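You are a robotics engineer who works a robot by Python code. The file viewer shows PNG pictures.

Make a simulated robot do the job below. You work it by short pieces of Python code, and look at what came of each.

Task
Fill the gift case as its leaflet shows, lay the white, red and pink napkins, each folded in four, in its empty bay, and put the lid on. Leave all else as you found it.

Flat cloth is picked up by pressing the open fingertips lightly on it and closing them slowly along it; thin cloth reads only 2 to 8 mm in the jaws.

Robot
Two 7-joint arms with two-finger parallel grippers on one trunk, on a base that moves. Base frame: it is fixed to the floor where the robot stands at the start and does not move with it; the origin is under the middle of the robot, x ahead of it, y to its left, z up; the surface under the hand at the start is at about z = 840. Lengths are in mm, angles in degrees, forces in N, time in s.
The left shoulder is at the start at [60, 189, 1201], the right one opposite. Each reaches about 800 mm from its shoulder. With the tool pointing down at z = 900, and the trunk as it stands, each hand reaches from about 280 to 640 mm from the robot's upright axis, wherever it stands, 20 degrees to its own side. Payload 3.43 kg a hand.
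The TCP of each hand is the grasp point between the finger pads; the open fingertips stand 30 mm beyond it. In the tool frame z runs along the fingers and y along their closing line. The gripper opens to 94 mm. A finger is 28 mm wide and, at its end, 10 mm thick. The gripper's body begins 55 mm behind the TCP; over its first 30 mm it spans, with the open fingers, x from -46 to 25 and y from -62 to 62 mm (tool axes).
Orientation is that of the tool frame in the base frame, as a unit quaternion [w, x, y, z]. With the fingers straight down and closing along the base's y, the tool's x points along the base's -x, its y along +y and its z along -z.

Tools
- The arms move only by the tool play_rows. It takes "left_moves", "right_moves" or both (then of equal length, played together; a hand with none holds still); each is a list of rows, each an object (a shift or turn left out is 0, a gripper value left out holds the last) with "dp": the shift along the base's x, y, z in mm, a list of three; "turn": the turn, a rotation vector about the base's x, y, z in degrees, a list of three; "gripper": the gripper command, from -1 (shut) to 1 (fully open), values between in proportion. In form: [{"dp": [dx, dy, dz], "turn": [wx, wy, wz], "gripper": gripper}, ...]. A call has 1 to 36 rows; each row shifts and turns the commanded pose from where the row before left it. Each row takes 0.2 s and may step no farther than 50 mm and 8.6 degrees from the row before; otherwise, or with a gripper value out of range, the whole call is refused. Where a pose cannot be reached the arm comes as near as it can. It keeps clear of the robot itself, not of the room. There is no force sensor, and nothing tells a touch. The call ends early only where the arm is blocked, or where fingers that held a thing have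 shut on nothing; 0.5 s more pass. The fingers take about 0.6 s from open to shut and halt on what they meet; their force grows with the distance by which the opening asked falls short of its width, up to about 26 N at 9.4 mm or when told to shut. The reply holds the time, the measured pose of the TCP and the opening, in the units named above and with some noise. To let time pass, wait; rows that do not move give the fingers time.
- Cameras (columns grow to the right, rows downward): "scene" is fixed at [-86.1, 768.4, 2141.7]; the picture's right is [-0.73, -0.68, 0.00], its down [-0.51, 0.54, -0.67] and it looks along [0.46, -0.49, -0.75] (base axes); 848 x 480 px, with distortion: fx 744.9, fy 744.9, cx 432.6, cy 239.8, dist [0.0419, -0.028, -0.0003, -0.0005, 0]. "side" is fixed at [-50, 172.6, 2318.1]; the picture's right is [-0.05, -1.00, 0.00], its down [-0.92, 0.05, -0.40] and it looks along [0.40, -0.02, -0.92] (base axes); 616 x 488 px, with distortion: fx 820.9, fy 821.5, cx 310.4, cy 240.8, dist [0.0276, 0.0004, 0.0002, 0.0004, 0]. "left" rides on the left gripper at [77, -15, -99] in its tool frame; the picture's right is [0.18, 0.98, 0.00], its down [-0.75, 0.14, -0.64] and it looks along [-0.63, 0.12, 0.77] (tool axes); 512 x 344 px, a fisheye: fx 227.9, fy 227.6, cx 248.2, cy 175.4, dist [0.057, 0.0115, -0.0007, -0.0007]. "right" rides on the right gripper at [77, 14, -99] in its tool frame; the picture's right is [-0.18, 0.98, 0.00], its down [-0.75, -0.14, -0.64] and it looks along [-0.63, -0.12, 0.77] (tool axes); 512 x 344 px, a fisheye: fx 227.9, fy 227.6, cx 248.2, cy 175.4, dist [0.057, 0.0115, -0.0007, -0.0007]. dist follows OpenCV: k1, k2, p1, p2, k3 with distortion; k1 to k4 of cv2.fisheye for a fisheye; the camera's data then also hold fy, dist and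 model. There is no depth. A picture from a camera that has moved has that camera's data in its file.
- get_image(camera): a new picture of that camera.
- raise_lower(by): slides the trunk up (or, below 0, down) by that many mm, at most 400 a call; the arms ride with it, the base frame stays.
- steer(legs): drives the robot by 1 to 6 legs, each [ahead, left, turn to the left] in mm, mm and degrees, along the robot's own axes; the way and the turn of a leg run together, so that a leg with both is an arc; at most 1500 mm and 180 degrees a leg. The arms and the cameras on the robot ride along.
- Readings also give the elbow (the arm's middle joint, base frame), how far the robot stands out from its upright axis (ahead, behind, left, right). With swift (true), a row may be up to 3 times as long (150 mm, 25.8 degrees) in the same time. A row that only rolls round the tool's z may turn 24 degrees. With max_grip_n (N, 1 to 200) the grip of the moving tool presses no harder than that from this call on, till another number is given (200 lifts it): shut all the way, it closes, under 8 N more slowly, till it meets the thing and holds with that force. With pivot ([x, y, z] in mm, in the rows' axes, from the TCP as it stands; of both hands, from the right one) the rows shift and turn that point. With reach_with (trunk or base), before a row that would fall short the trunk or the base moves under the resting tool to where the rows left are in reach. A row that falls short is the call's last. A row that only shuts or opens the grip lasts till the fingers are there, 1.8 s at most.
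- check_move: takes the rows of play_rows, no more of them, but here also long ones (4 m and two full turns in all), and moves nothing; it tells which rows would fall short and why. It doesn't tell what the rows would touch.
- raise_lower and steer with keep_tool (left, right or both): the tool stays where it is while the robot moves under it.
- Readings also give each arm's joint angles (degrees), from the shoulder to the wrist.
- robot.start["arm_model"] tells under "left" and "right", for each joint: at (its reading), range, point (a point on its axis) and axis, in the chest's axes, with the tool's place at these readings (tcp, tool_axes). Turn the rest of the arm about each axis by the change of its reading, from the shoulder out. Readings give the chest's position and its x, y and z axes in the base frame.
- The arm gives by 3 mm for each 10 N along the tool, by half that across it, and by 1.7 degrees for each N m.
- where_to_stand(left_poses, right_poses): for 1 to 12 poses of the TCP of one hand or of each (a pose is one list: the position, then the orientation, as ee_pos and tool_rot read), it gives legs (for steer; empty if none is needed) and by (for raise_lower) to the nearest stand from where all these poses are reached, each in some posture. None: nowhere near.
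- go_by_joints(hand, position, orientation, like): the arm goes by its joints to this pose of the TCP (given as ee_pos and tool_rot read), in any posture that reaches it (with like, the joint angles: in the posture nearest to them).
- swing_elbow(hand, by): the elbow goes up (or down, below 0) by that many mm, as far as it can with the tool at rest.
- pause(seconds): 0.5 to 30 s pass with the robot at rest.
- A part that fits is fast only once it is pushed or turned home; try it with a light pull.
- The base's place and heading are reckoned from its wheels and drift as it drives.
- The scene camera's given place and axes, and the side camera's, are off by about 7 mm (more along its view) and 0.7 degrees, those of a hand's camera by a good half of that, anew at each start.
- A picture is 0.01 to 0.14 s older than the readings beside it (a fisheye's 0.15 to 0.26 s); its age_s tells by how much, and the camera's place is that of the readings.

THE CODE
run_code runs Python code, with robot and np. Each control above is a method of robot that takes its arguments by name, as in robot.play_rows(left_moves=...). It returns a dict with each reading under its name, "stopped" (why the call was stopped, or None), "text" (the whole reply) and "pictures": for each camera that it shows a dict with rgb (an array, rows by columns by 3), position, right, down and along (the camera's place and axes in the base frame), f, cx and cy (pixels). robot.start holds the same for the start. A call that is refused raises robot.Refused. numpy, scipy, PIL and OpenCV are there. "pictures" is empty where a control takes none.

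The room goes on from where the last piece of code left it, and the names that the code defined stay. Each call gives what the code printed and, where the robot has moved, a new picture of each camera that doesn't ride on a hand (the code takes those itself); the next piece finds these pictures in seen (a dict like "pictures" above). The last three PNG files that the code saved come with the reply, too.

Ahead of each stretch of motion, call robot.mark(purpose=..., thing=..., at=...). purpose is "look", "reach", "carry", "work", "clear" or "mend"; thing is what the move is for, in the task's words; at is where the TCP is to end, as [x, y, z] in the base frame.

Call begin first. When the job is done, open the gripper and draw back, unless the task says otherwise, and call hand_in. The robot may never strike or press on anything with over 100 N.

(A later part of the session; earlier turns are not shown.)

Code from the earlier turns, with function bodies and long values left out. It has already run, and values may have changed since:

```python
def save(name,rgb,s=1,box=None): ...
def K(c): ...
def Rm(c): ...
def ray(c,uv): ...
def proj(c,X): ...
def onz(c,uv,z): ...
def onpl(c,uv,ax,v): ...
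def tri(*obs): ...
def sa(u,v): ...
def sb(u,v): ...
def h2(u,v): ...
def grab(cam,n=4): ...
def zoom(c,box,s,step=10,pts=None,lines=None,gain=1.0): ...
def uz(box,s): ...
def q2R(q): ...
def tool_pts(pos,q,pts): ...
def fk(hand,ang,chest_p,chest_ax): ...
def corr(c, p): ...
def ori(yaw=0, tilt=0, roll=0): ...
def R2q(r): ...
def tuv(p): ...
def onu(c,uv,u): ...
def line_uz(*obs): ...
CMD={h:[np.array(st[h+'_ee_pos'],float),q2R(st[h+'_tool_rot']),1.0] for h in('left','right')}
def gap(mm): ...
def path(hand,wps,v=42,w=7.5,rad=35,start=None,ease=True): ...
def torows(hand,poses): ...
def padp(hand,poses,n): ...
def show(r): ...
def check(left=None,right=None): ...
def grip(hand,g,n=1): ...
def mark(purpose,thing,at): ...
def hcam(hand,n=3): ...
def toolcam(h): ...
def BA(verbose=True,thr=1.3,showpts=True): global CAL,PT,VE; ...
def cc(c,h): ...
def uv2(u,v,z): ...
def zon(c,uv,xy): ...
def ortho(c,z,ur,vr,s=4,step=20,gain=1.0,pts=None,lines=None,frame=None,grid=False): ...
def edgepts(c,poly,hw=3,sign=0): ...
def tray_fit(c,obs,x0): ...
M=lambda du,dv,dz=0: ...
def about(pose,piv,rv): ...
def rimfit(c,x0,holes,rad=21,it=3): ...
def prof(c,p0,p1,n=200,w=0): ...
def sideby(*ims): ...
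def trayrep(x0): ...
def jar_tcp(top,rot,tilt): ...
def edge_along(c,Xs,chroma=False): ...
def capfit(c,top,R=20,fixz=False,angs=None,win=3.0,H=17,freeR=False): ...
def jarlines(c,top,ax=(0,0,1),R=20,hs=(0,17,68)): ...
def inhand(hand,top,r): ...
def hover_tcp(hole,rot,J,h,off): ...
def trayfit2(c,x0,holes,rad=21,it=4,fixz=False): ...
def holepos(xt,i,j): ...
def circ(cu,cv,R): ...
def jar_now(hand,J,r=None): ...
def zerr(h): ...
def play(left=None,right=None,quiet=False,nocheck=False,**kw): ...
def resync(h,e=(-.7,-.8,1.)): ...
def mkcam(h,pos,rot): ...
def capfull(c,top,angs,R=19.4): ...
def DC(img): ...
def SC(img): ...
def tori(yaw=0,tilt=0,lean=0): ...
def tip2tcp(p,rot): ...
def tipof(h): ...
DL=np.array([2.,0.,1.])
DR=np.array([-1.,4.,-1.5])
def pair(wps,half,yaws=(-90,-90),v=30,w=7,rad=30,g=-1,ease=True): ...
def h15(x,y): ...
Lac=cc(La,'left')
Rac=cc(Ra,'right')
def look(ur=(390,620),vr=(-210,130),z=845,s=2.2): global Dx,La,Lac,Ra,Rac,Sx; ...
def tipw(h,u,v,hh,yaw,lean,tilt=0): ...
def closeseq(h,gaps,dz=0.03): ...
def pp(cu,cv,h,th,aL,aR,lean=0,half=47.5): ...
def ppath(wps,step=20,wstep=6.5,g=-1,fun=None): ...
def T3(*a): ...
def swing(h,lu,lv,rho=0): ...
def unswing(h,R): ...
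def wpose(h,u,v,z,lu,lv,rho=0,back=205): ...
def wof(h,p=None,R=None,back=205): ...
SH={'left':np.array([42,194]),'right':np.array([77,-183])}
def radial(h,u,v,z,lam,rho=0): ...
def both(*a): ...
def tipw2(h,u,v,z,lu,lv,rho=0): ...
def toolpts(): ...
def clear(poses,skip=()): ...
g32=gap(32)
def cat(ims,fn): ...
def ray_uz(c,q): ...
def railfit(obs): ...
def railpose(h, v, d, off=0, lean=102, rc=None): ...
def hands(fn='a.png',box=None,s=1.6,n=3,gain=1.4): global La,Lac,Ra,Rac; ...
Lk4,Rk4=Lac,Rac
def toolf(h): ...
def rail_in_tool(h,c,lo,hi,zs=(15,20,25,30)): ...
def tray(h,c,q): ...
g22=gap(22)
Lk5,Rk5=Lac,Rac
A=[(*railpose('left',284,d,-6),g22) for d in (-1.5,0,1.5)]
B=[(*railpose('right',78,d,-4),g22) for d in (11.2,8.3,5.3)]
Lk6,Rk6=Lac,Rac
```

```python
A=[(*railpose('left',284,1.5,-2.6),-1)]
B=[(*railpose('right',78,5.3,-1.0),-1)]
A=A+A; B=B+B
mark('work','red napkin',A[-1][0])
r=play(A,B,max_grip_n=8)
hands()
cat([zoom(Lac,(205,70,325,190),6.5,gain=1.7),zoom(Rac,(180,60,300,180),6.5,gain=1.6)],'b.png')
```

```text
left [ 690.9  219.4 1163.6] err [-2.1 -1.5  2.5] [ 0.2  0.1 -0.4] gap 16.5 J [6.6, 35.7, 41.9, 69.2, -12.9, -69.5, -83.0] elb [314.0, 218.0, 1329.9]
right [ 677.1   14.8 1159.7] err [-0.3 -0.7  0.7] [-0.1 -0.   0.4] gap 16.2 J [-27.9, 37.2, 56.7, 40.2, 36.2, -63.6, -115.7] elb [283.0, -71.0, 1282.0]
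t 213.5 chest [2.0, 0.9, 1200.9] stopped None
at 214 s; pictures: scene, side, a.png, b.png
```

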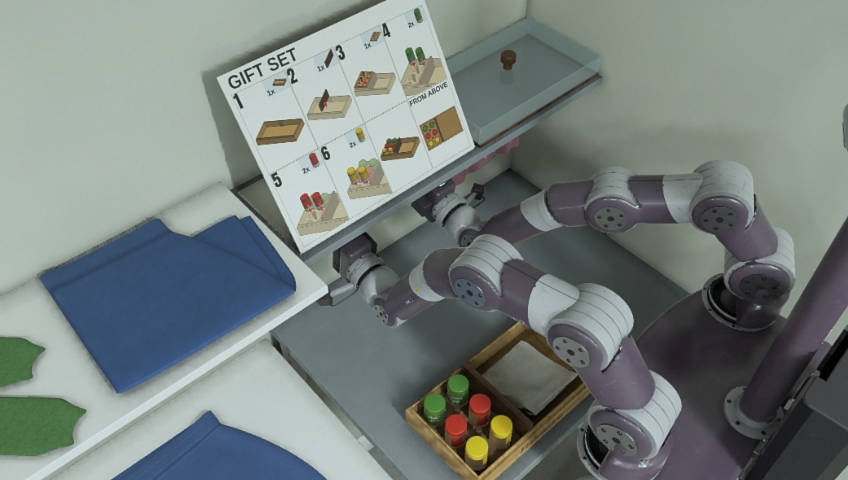

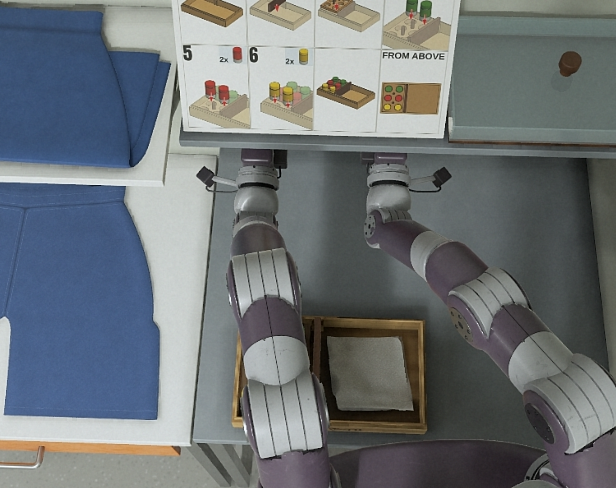

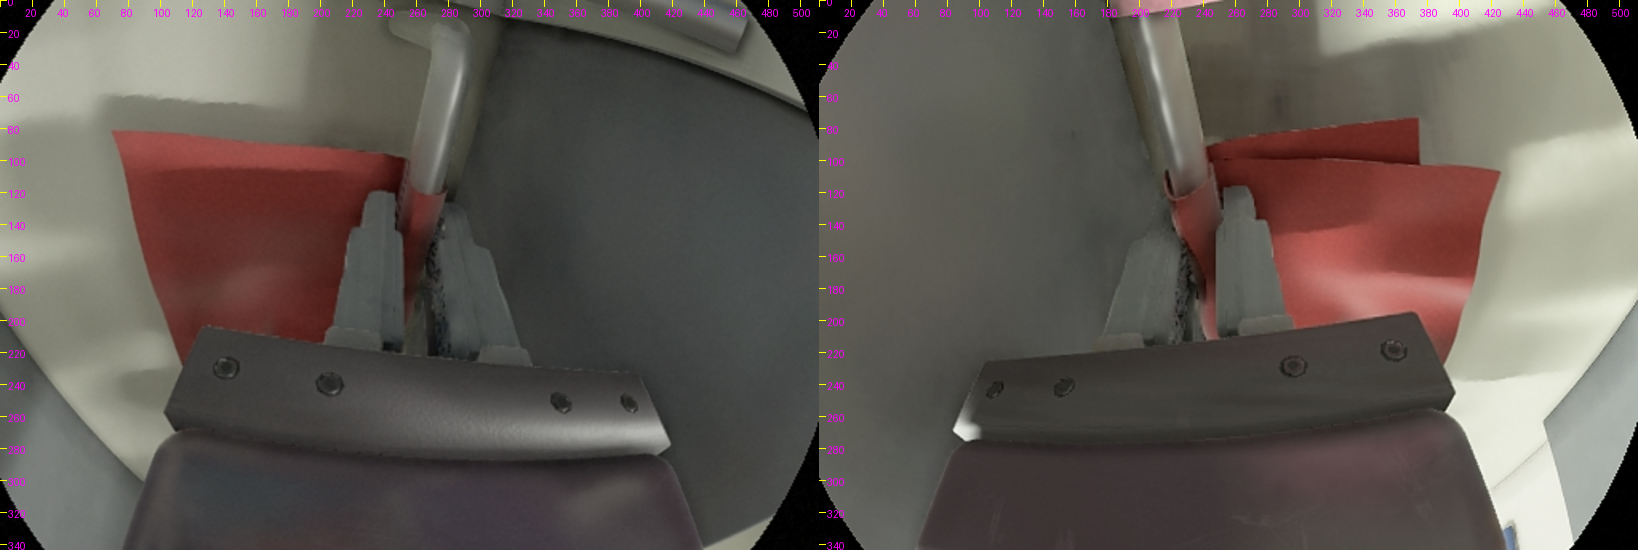

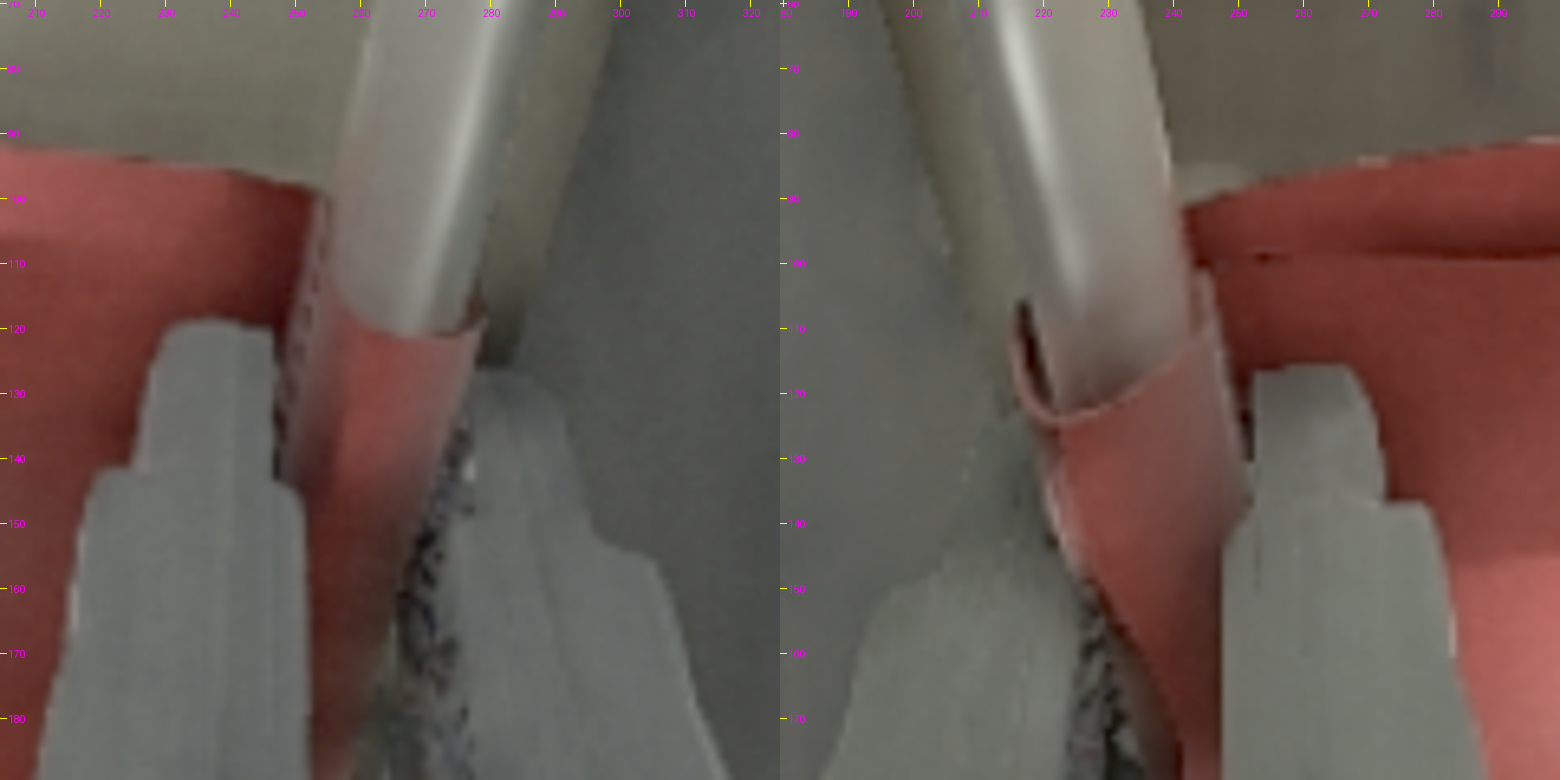

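```python
n=12
A=[(*railpose('left',284,1.5-24*(i+1)/n,-2.2),-1) for i in range(n)]
B=[(*railpose('right',78,5.3-20*(i+1)/n,-1.2),-1) for i in range(n)]
mark('work','red napkin',A[-1][0])
r=play(A,B)
hands()
cat([zoom(Lac,(205,70,325,190),6.5,gain=1.7),zoom(Rac,(180,60,300,180),6.5,gain=1.6)],'b.png')
```

```text
left [ 668.7  222.  1158.8] err [-0.9 -1.1  2.3] [ 0.2 -0.  -0.3] gap 2.2 J [7.2, 33.0, 43.6, 74.2, -13.1, -73.5, -83.8] elb [307.1, 220.0, 1336.0]
right [ 655.    18.4 1156.3] err [-2.9  1.1  1.7] [0.  0.1 0.3] gap 6.2 J [-29.5, 32.6, 61.9, 41.7, 37.4, -65.9, -115.4] elb [270.0, -70.0, 1286.0]
t 217.9 chest [0.8, 1.1, 1199.5] stopped None
at 218 s; pictures: scene, side, a.png, b.png
```

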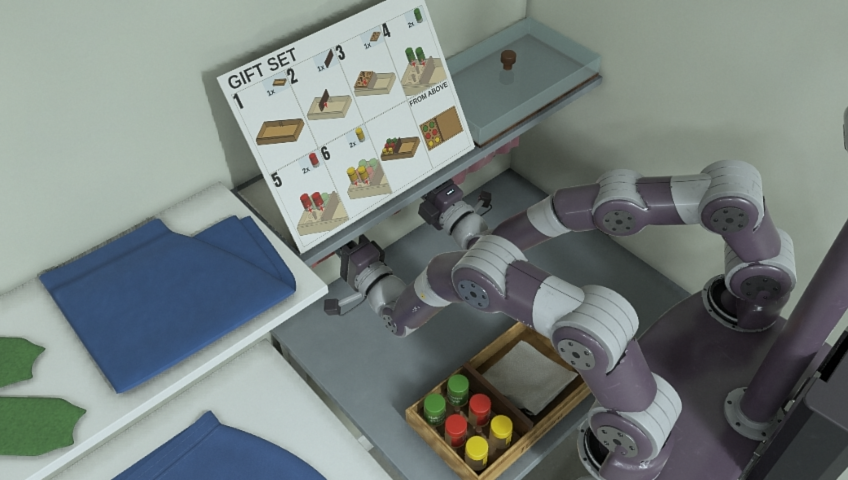

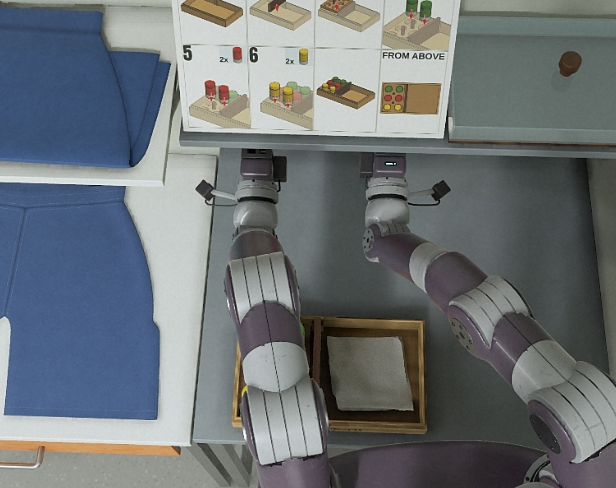

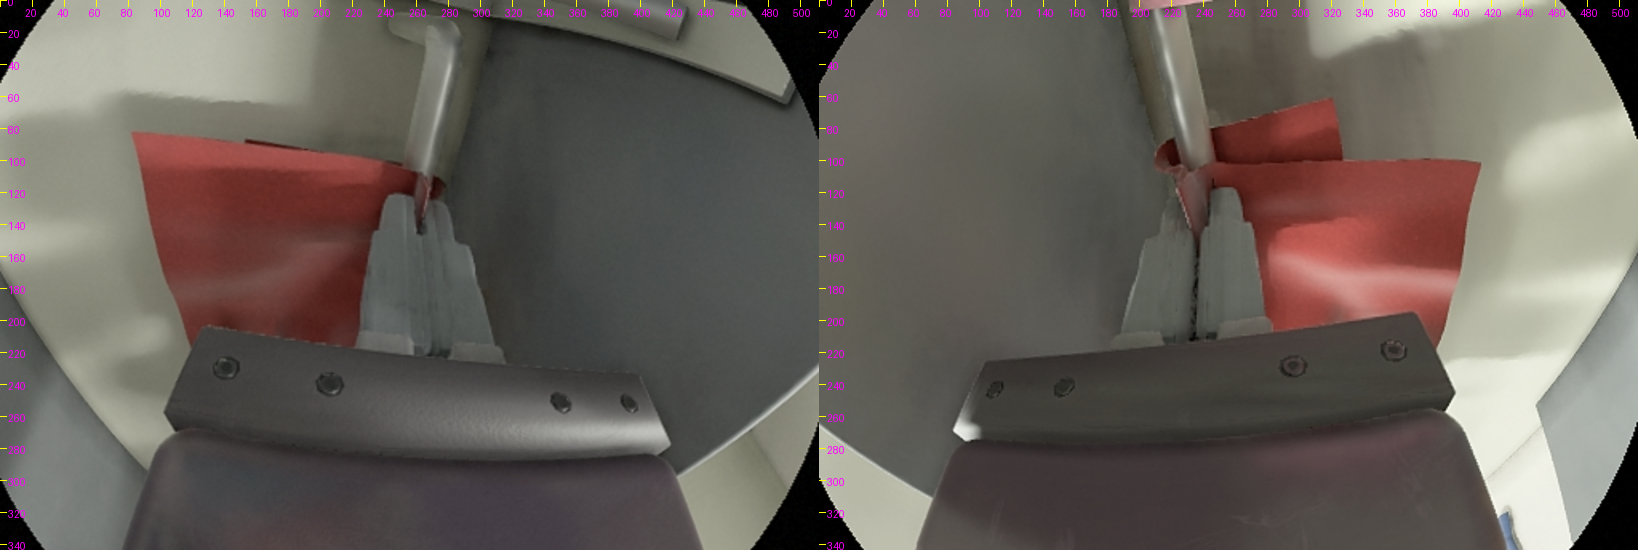

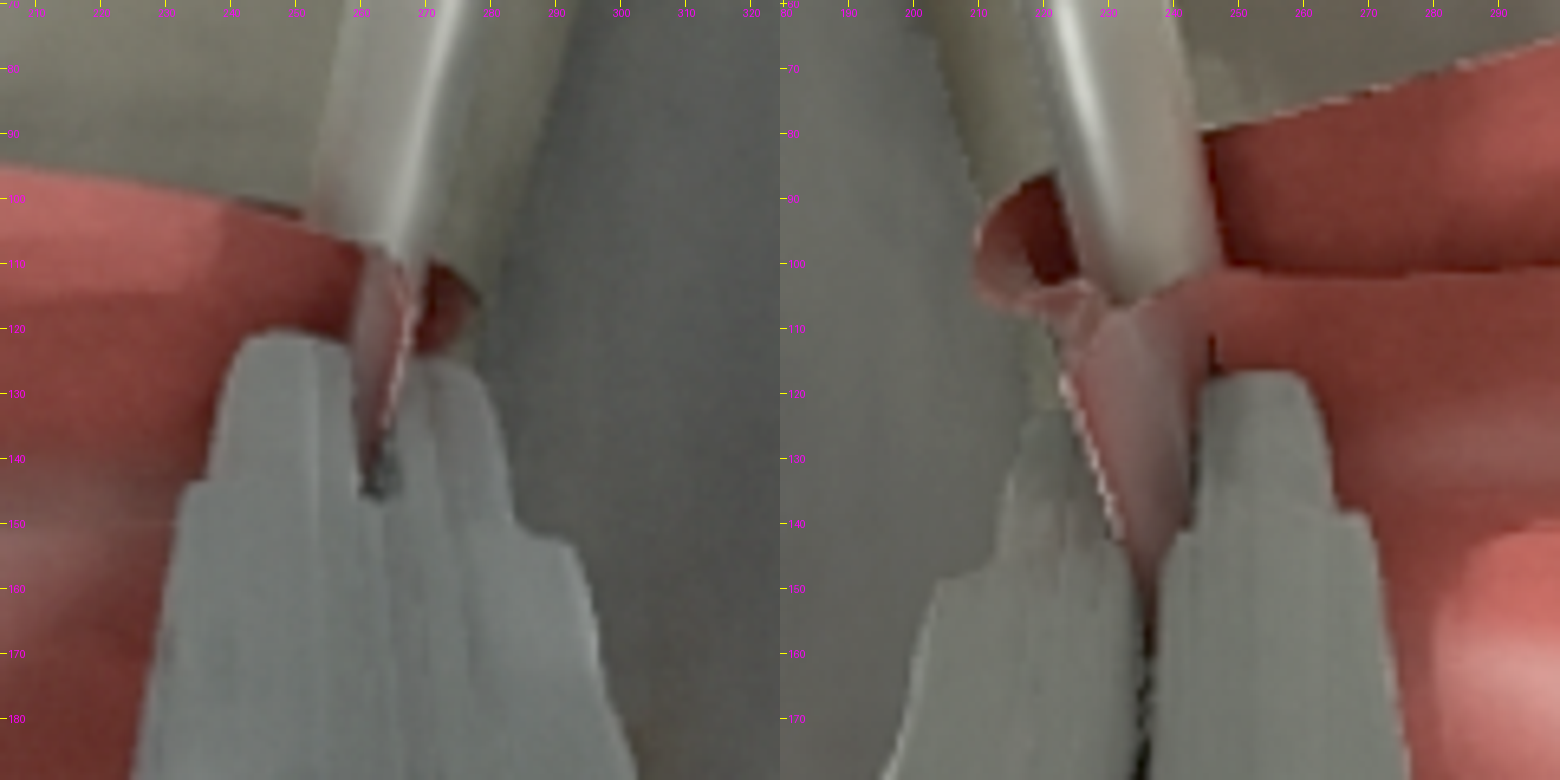

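```python
A=[(*railpose('left',284,-22.5-2.0*(i+1),-2.2),-1) for i in range(4)]
B=[(*railpose('right',78,-14.7-2.5*(i+1),-1.2),-1) for i in range(4)]
mark('work','red napkin',A[-1][0])
r=play(A,B)
print(tuv(tipof('left')),tuv(tipof('right')))
hands()
cat([zoom(Lac,(205,70,325,190),6.5,gain=1.7),zoom(Rac,(180,60,300,180),6.5,gain=1.6)],'b.png')
```

```text
left [ 661.9  222.9 1157.4] err [ 0.1 -0.9  2.5] [ 0.2  0.2 -0.3] gap 2.2 J [7.5, 31.6, 44.6, 75.8, -13.3, -74.6, -83.9] elb [304.1, 221.0, 1338.8]
right [ 649.    17.7 1154.4] err [ 0.8 -0.5  1.8] [0.1 0.2 0.4] gap 6.2 J [-30.0, 31.1, 63.3, 43.0, 37.4, -66.9, -114.8] elb [266.1, -69.9, 1289.1]
t 219.1 chest [2.5, 0.9, 1199.3] stopped None
[ 667.6  284.  1161.1] [ 673.1   78.  1158.8]
at 219 s; pictures: scene, side, a.png, b.png
```

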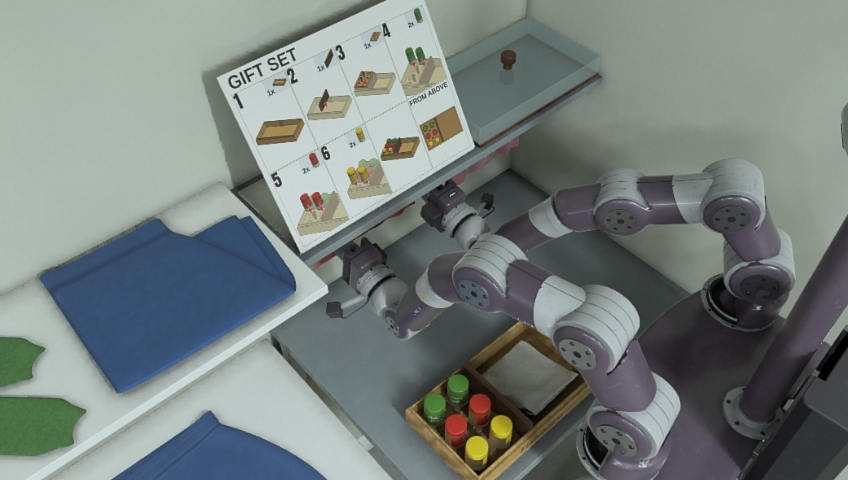

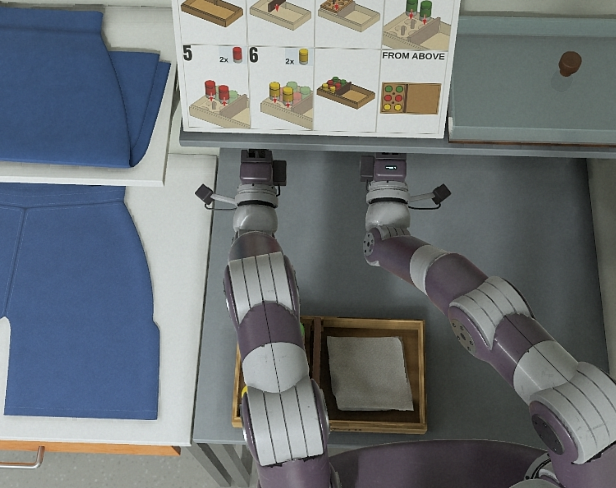

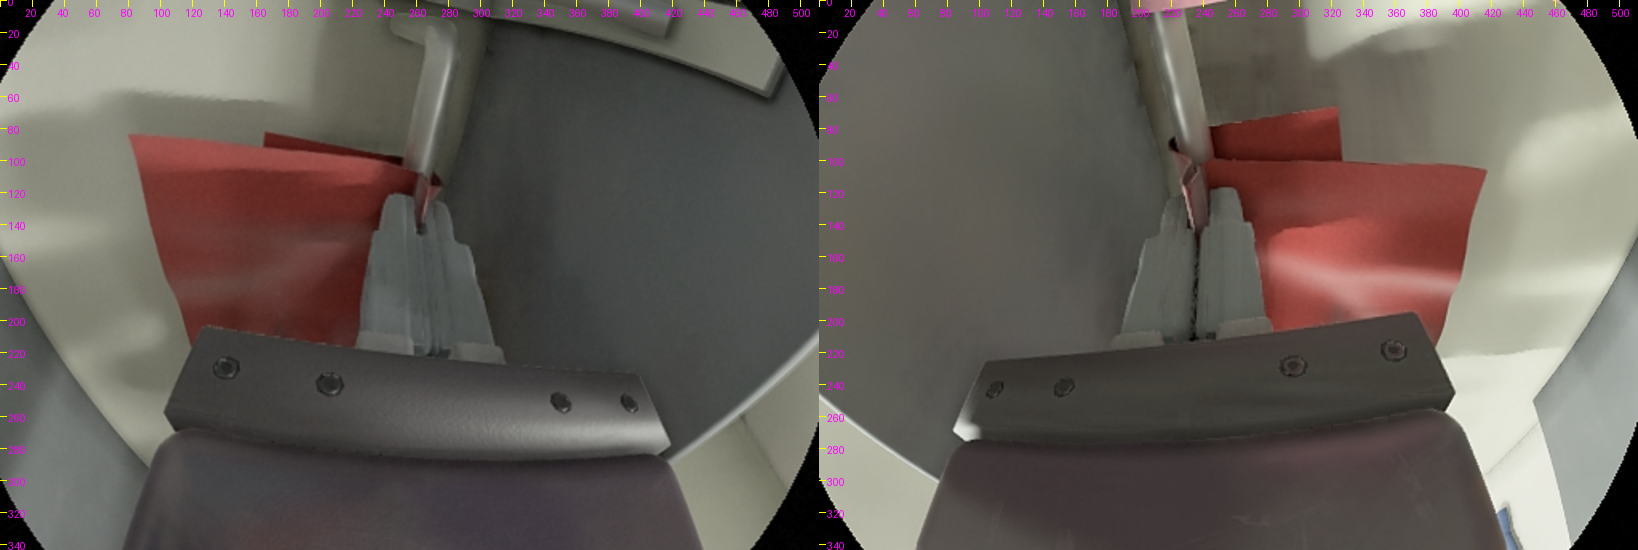

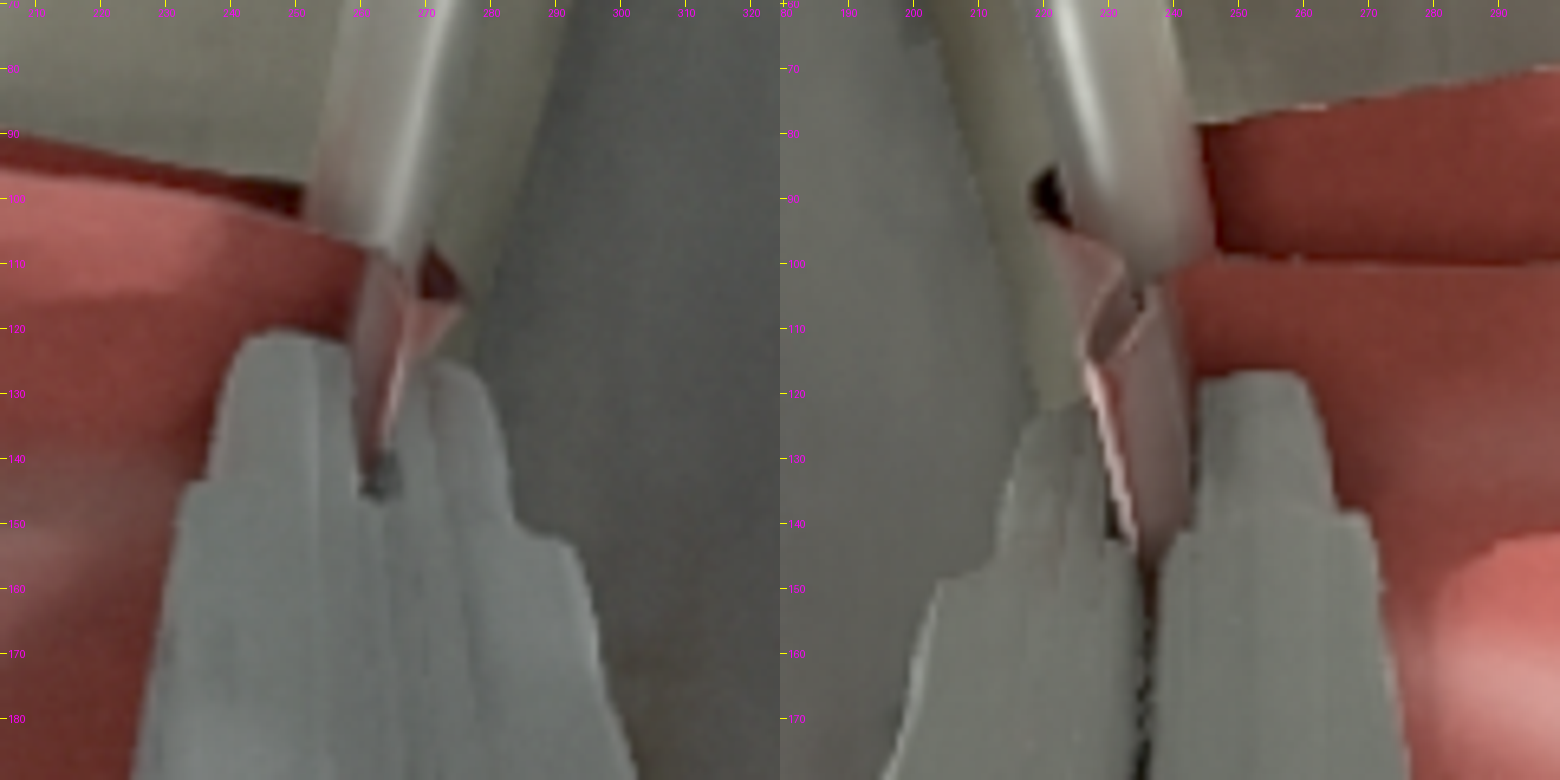

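```python
def tpose(h,u,v,z,lu,lv=0,rho=0):
    R=swing(h,lu,lv,rho); return uv2(u,v,z)-30*R.apply([0,0,1]),R
def tof(h):
    return np.r_[tuv(tipof(h)),unswing(h,CMD[h][1])]
def tboth(*a): return [tpose('left',*a[:6]),tpose('right',*a[6:])]
L0,R0=tof('left'),tof('right'); print(L0,R0)
ws=[np.r_[L0,R0],(620,285,1152,99,0,0, 622,77,1150,99,0,0),(565,285,1135,90,0,0, 565,76,1133,90,0,0),(540,280,1115,82,0,0, 540,70,1113,82,0,0)]
A,B=ppath(ws,step=15,wstep=5,fun=tboth)
print(len(A),clear(A)['shelf'],clear(B)['shelf'])
mark('carry','red napkin',A[-1][0])
r=play(A,B,max_grip_n=20)
hands()
Sx=SC(grab('scene',3)); Dx=DC(grab('side',3))
cat([zoom(Sx,(320,160,520,360),4,gain=1.3),zoom(Dx,(220,130,440,280),4,gain=1.3)],'b.png')
```

```text
[ 667.6  284.  1161.1  102.    -0.    -0. ] [ 673.1   78.  1158.8  102.    -0.    -0. ]
12 (24, 0) (27, 0)
left [ 533.3  230.8 1122.2] err [-0.7 -0.9  3. ] [ 0.2  0.3 -0.1] gap 2.2 J [12.6, 8.0, 51.9, 106.0, -19.2, -68.3, -85.6] elb [233.1, 226.9, 1406.8]
right [ 514.7   22.7 1118.6] err [0.1 0.1 1.4] [0.1 0.  0. ] gap 6.2 J [-42.4, 2.8, 73.9, 72.1, 55.7, -62.4, -115.5] elb [186.0, -73.9, 1361.1]
t 222.9 chest [1.5, 1.1, 1199.6] stopped None
at 224 s; pictures: scene, side, a.png, b.png
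```

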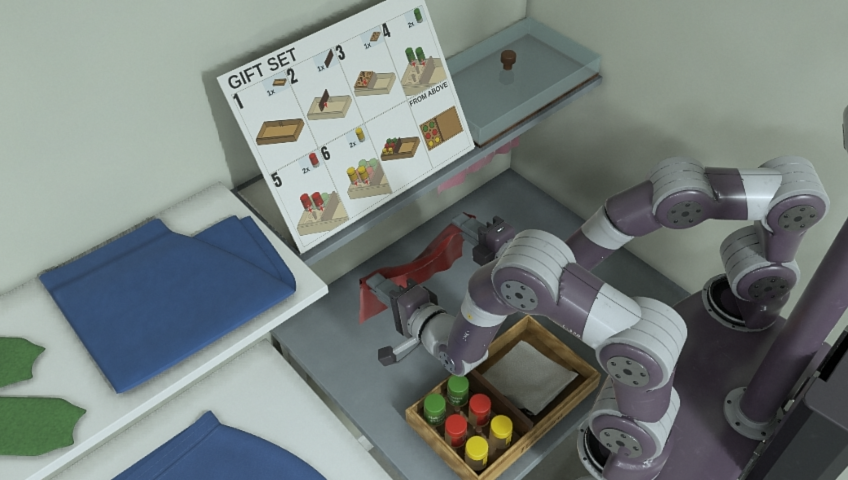

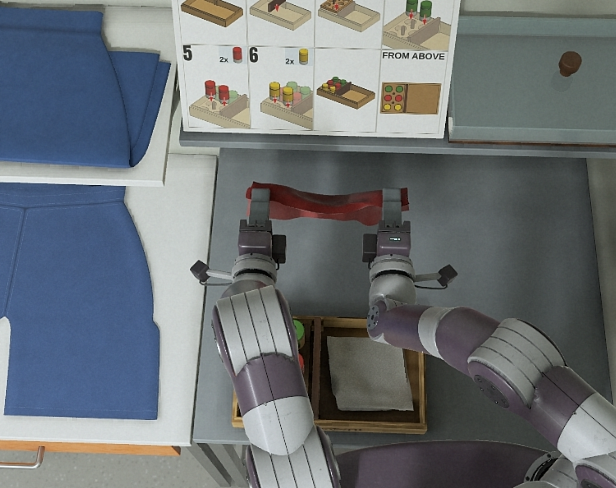

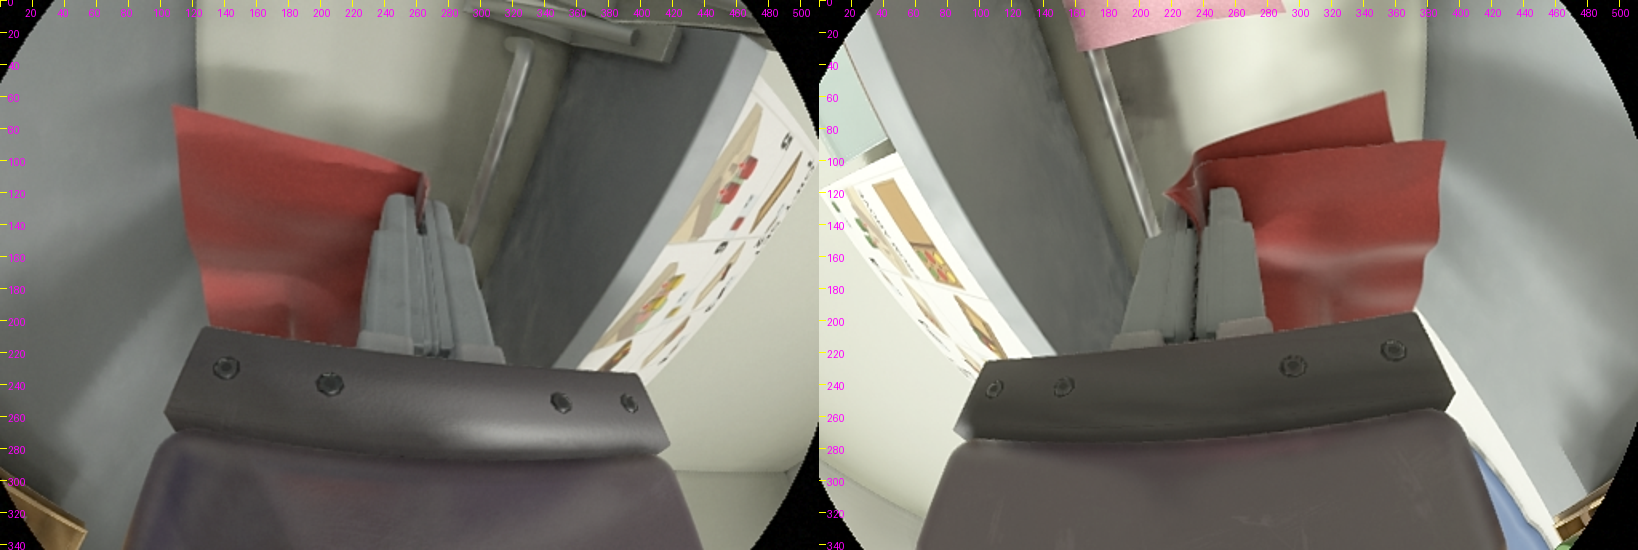

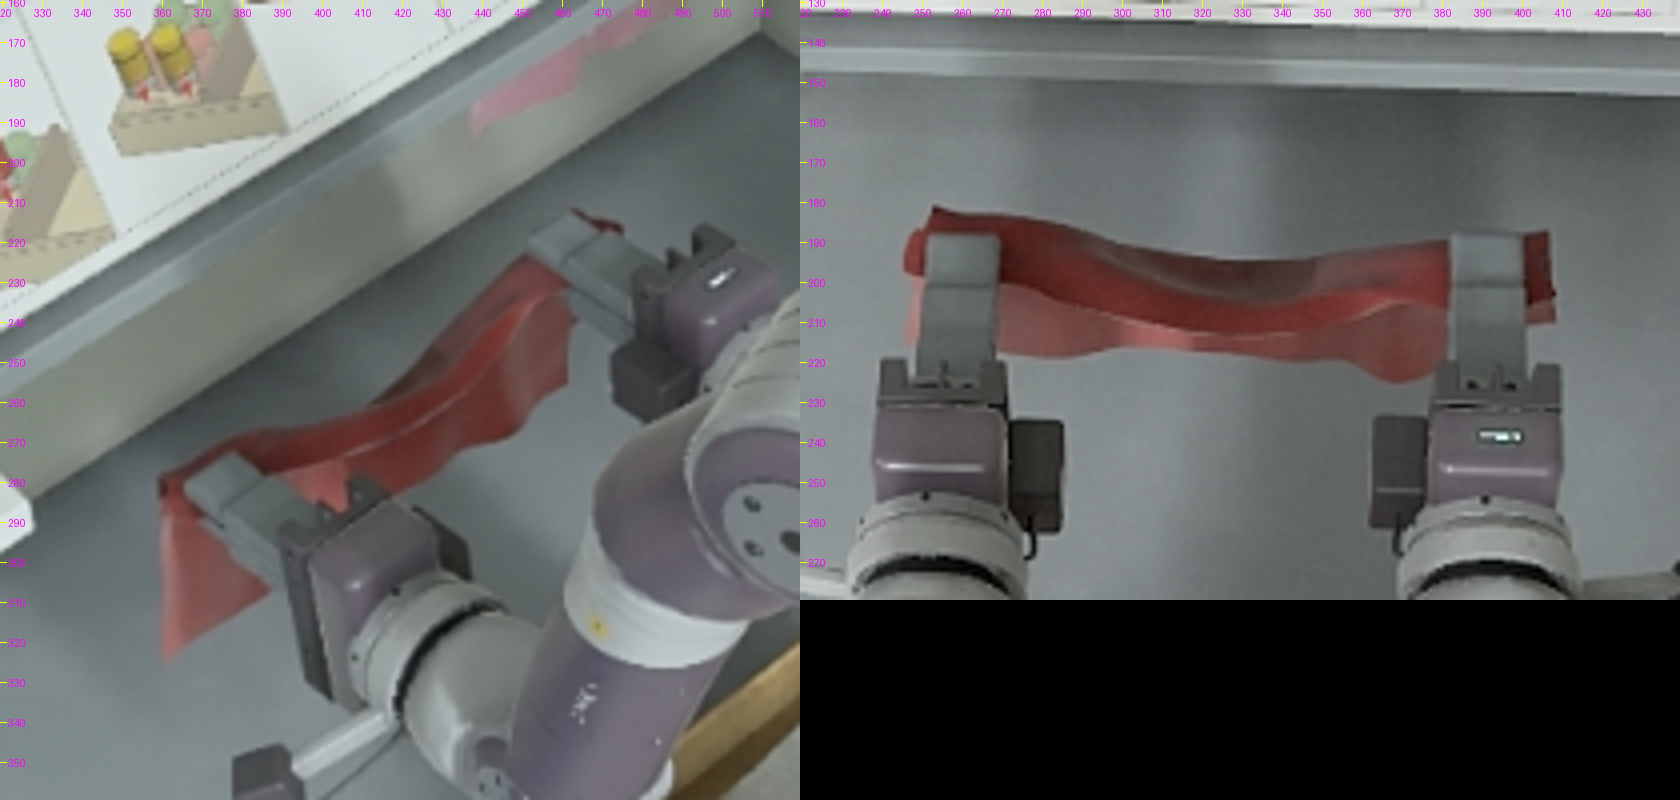

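```python
for nm,a in (('Lf',((Lac,(107.5,65)),(Sx,(360.5,324.5)))),('Lf',((Lac,(107.5,65)),(Dx,(246,215)))),('Rf',((Rac,(391,88)),(Dx,(408,210)))),('Rb',((Rac,(353,57)),(Dx,(406.5,187.5))))):
    r=tri(*a); print(nm,tuv(r[0]).round(1),r[1])
def lay2(u,vc,z,lean,half,k,du=0,dz=0):
    # both hands on one fold line; k: share of the radial azimuth
    out=[]
    for h,sg in (('left',1),('right',-1)):
        v=vc+sg*half; D=DL if h=='left' else DR
        uu=u+D[0]+(du if h=='right' else 0); vv=v+D[1]; zz=z+D[2]+(dz if h=='right' else 0)
        d=np.array([uu,vv])-SH[h]; az=np.arctan2(d[1],d[0])*k
        out.append(tpose(h,uu,vv,zz,lean*np.cos(az),lean*np.sin(az)))
    return out
print(DL,DR)
s0=(539.5,173,1114.2,82,107,0,0,0)
o=lay2(*s0); print(o[0][0]-CMD['left'][0],o[1][0]-CMD['right'][0])
```

```text
Lf [ 539.   314.7 1012.1] [0.2 0.2]
Lf [ 545.5  312.5 1006.8] [0. 0.]
Rf [ 546.4   41.4 1014.5] [16.1 16.1]
Rb [ 604.1   38.3 1003.8] [8.5 8.5]
[2. 0. 1.] [-1.   4.  -1.5]
[ 1.5 -0.1  0.2] [-1.5  0.1 -0.3]
at 224 s; pictures: none, as the robot has not moved
```

```python
wr=[s0,(565,110,1040,66,110,0.6,0,0),(588,48,970,51,110.5,1,0,0),(585,40,946,46,110.5,1,0,0),(545,40,917,38,110.5,1,0,0)]
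wr2=[wr[-1],(495,40,882,24,110.5,1,0,0),(455,40,853,13,110.5,1,0,0)]
A,B=ppath(wr+wr2[1:],step=22,wstep=5.5,fun=lay2); print(len(A),check(A,B),clear(A),clear(B))
A,B=ppath(wr,step=20,wstep=5,fun=lay2)
mark('carry','red napkin',A[-1][0])
r=play(A,B)
look(ur=(410,650),vr=(-130,210),z=845,s=2.2)
```

```text
20 every row is in reach {'shelf': (88, 2), 'leaflet': (98, 1), 'wshelf': (94, 0), 'wall': (447, 19), 'case': (21, 19), 'jars': (6, 19), 'table': (9, 19)} {'shelf': (91, 3), 'leaflet': (101, 1), 'wshelf': (298, 0), 'wall': (155, 11), 'case': (35, 19), 'jars': (166, 0), 'table': (6, 19)}
left [539.4  99.3 944.2] err [-1.  -3.3  2.6] [-0.2  0.3 -0.6] gap 2.2 J [-10.4, 30.7, 41.1, 90.0, -1.2, -19.6, -84.1] elb [299.2, 145.1, 1353.0]
right [ 517.5 -120.1  940.8] err [ 0.2 -0.8  1.7] [0.2 0.1 0.2] gap 6.2 J [-8.4, 10.4, 74.9, 69.8, -2.0, -13.1, -74.3] elb [248.1, -161.0, 1334.0]
t 231.5 chest [2.0, -0.1, 1199.4] stopped None
at 231 s; pictures: scene, side, a.png, b.png
```

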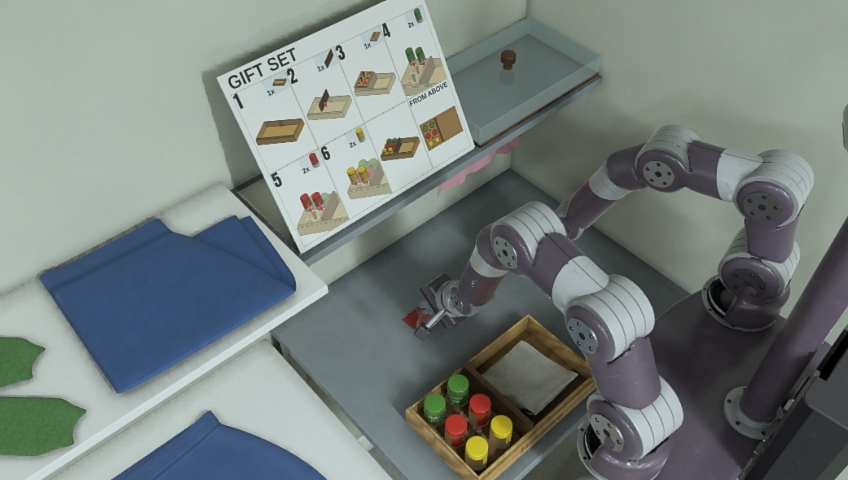

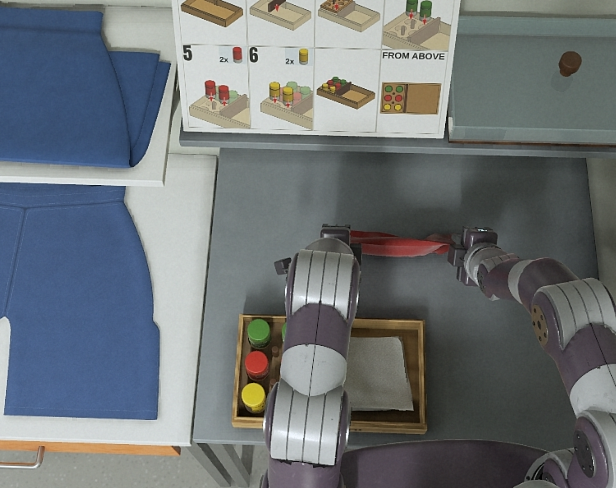

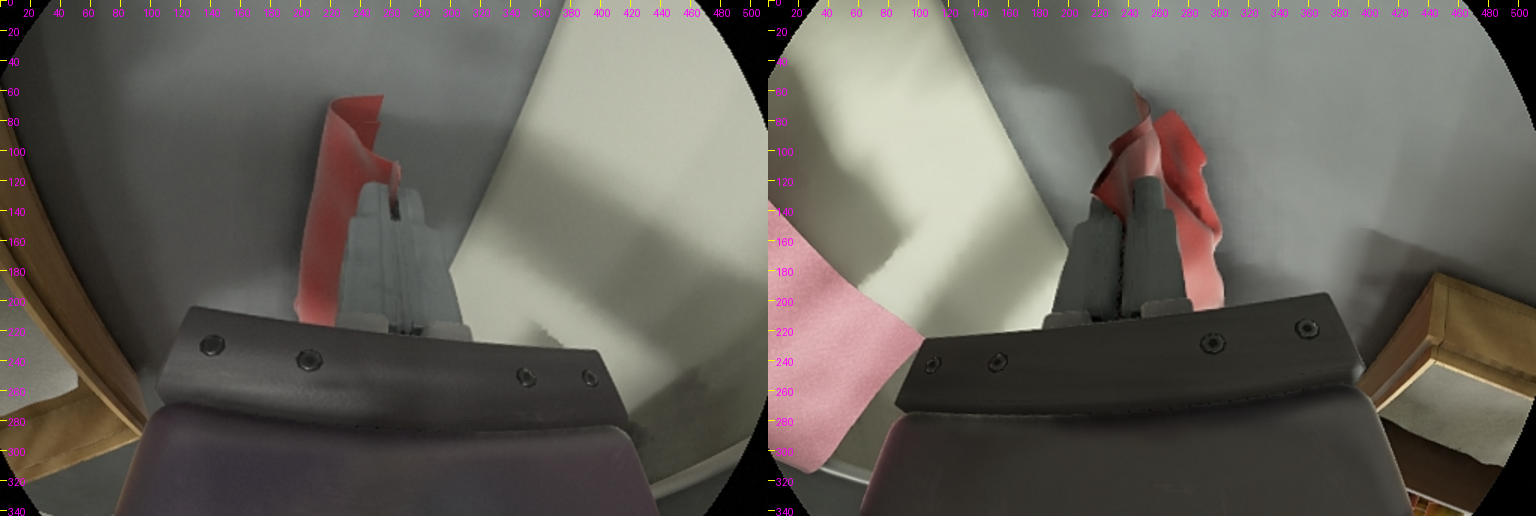

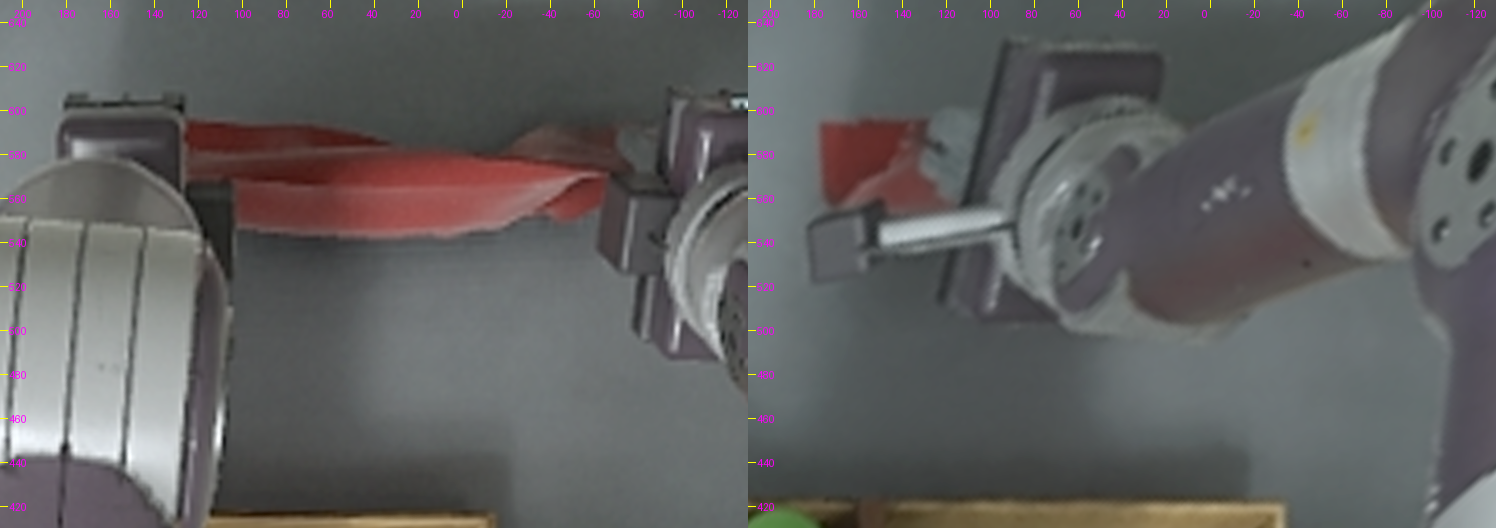

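```python
Ra=grab('right',6); La=grab('left',6); Rac=cc(Ra,'right'); Lac=cc(La,'left')
cat([zoom(Lac,(180,50,290,220),5,gain=1.5),zoom(Rac,(200,45,330,215),5,gain=1.4)],'a.png')
zoom(DC(grab('side',6)),(340,215,480,275),9,gain=1.4).save('b.png')
```

```text
at 231 s; pictures: a.png, b.png
```

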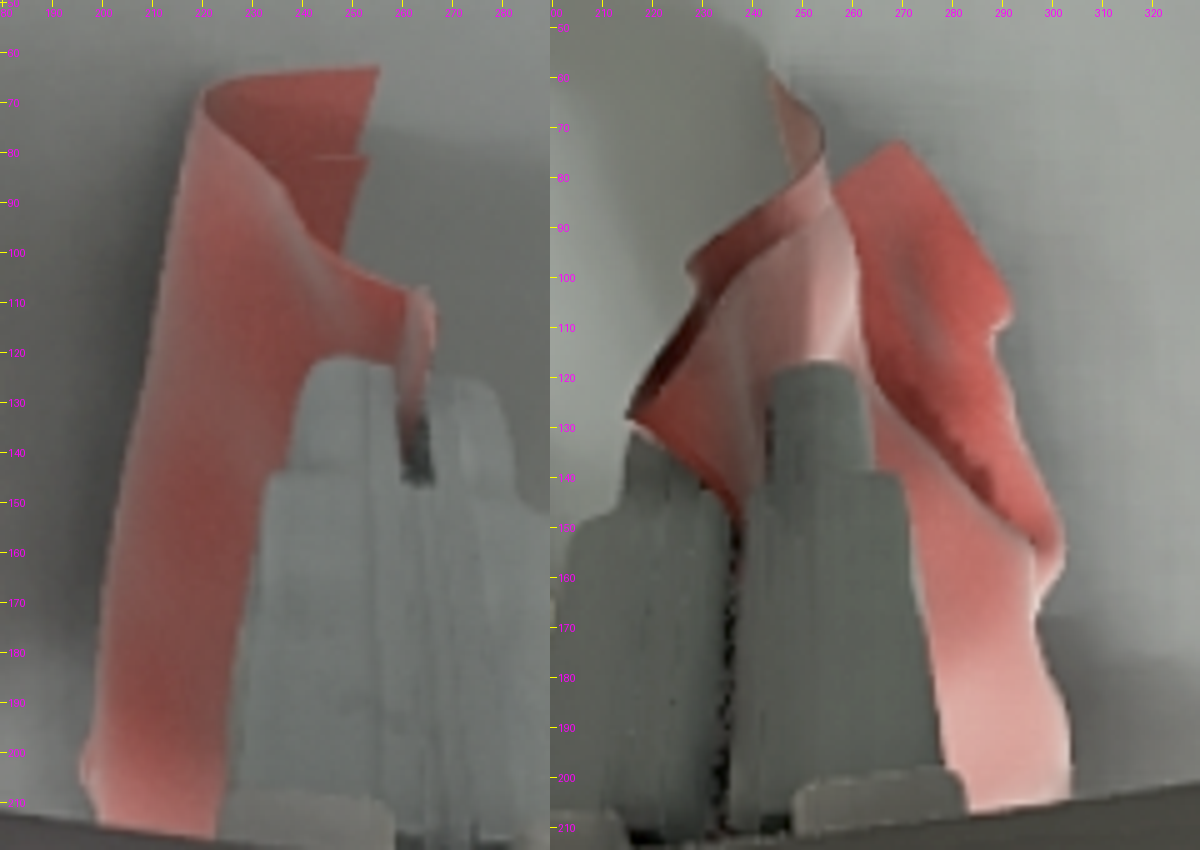

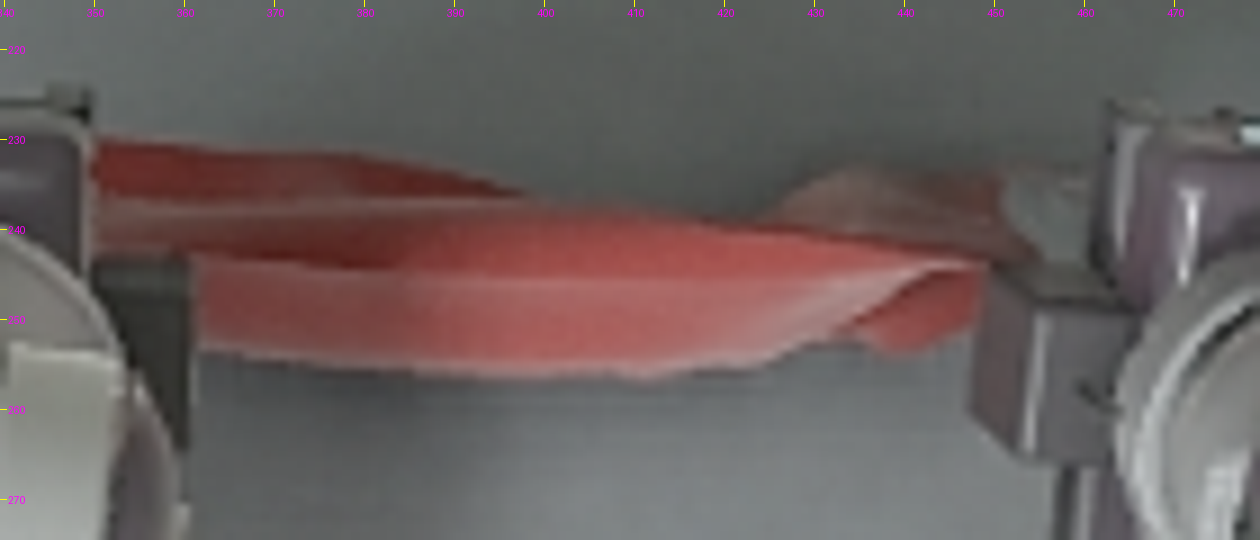

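```python
wr2=[wr[-1],(490,38,895,25,110,1,0,0),(455,36,868,14,109.5,1,0,0),(440,35,854,8,109.5,1,0,0)]
A,B=ppath(wr2,step=14,wstep=4,fun=lay2); print(len(A),clear(A),clear(B))
mark('carry','red napkin',A[-1][0])
r=play(A,B)
look(ur=(400,620),vr=(-130,210),z=845,s=2.2)
cat([zoom(Lac,(200,50,440,220),3.3,gain=1.5),zoom(Rac,(70,45,310,215),3.3,gain=1.4)],'c.png')
```

```text
11 {'shelf': (135, 10), 'leaflet': (145, 9), 'wshelf': (226, 0), 'wall': (440, 10), 'case': (9, 10), 'jars': (16, 10), 'table': (12, 10)} {'shelf': (138, 10), 'leaflet': (162, 10), 'wshelf': (454, 10), 'wall': (157, 0), 'case': (41, 10), 'jars': (206, 10), 'table': (9, 10)}
left [449.  102.5 888. ] err [-0.4 -1.4  3.3] [ 0.1  0.1 -0.1] gap 2.2 J [-12.6, 39.7, 31.9, 93.0, -0.8, 7.4, -82.0] elb [317.0, 131.0, 1344.2]
right [ 427.  -112.9  883.5] err [ 0.5 -1.3  1.3] [ 0.1  0.1 -0.1] gap 6.2 J [-11.7, 21.7, 63.9, 74.5, 0.9, 12.0, -73.7] elb [275.0, -143.9, 1330.2]
t 234.8 chest [2.2, -0.2, 1204.6] stopped None
at 235 s; pictures: scene, side, a.png, b.png, c.png
```

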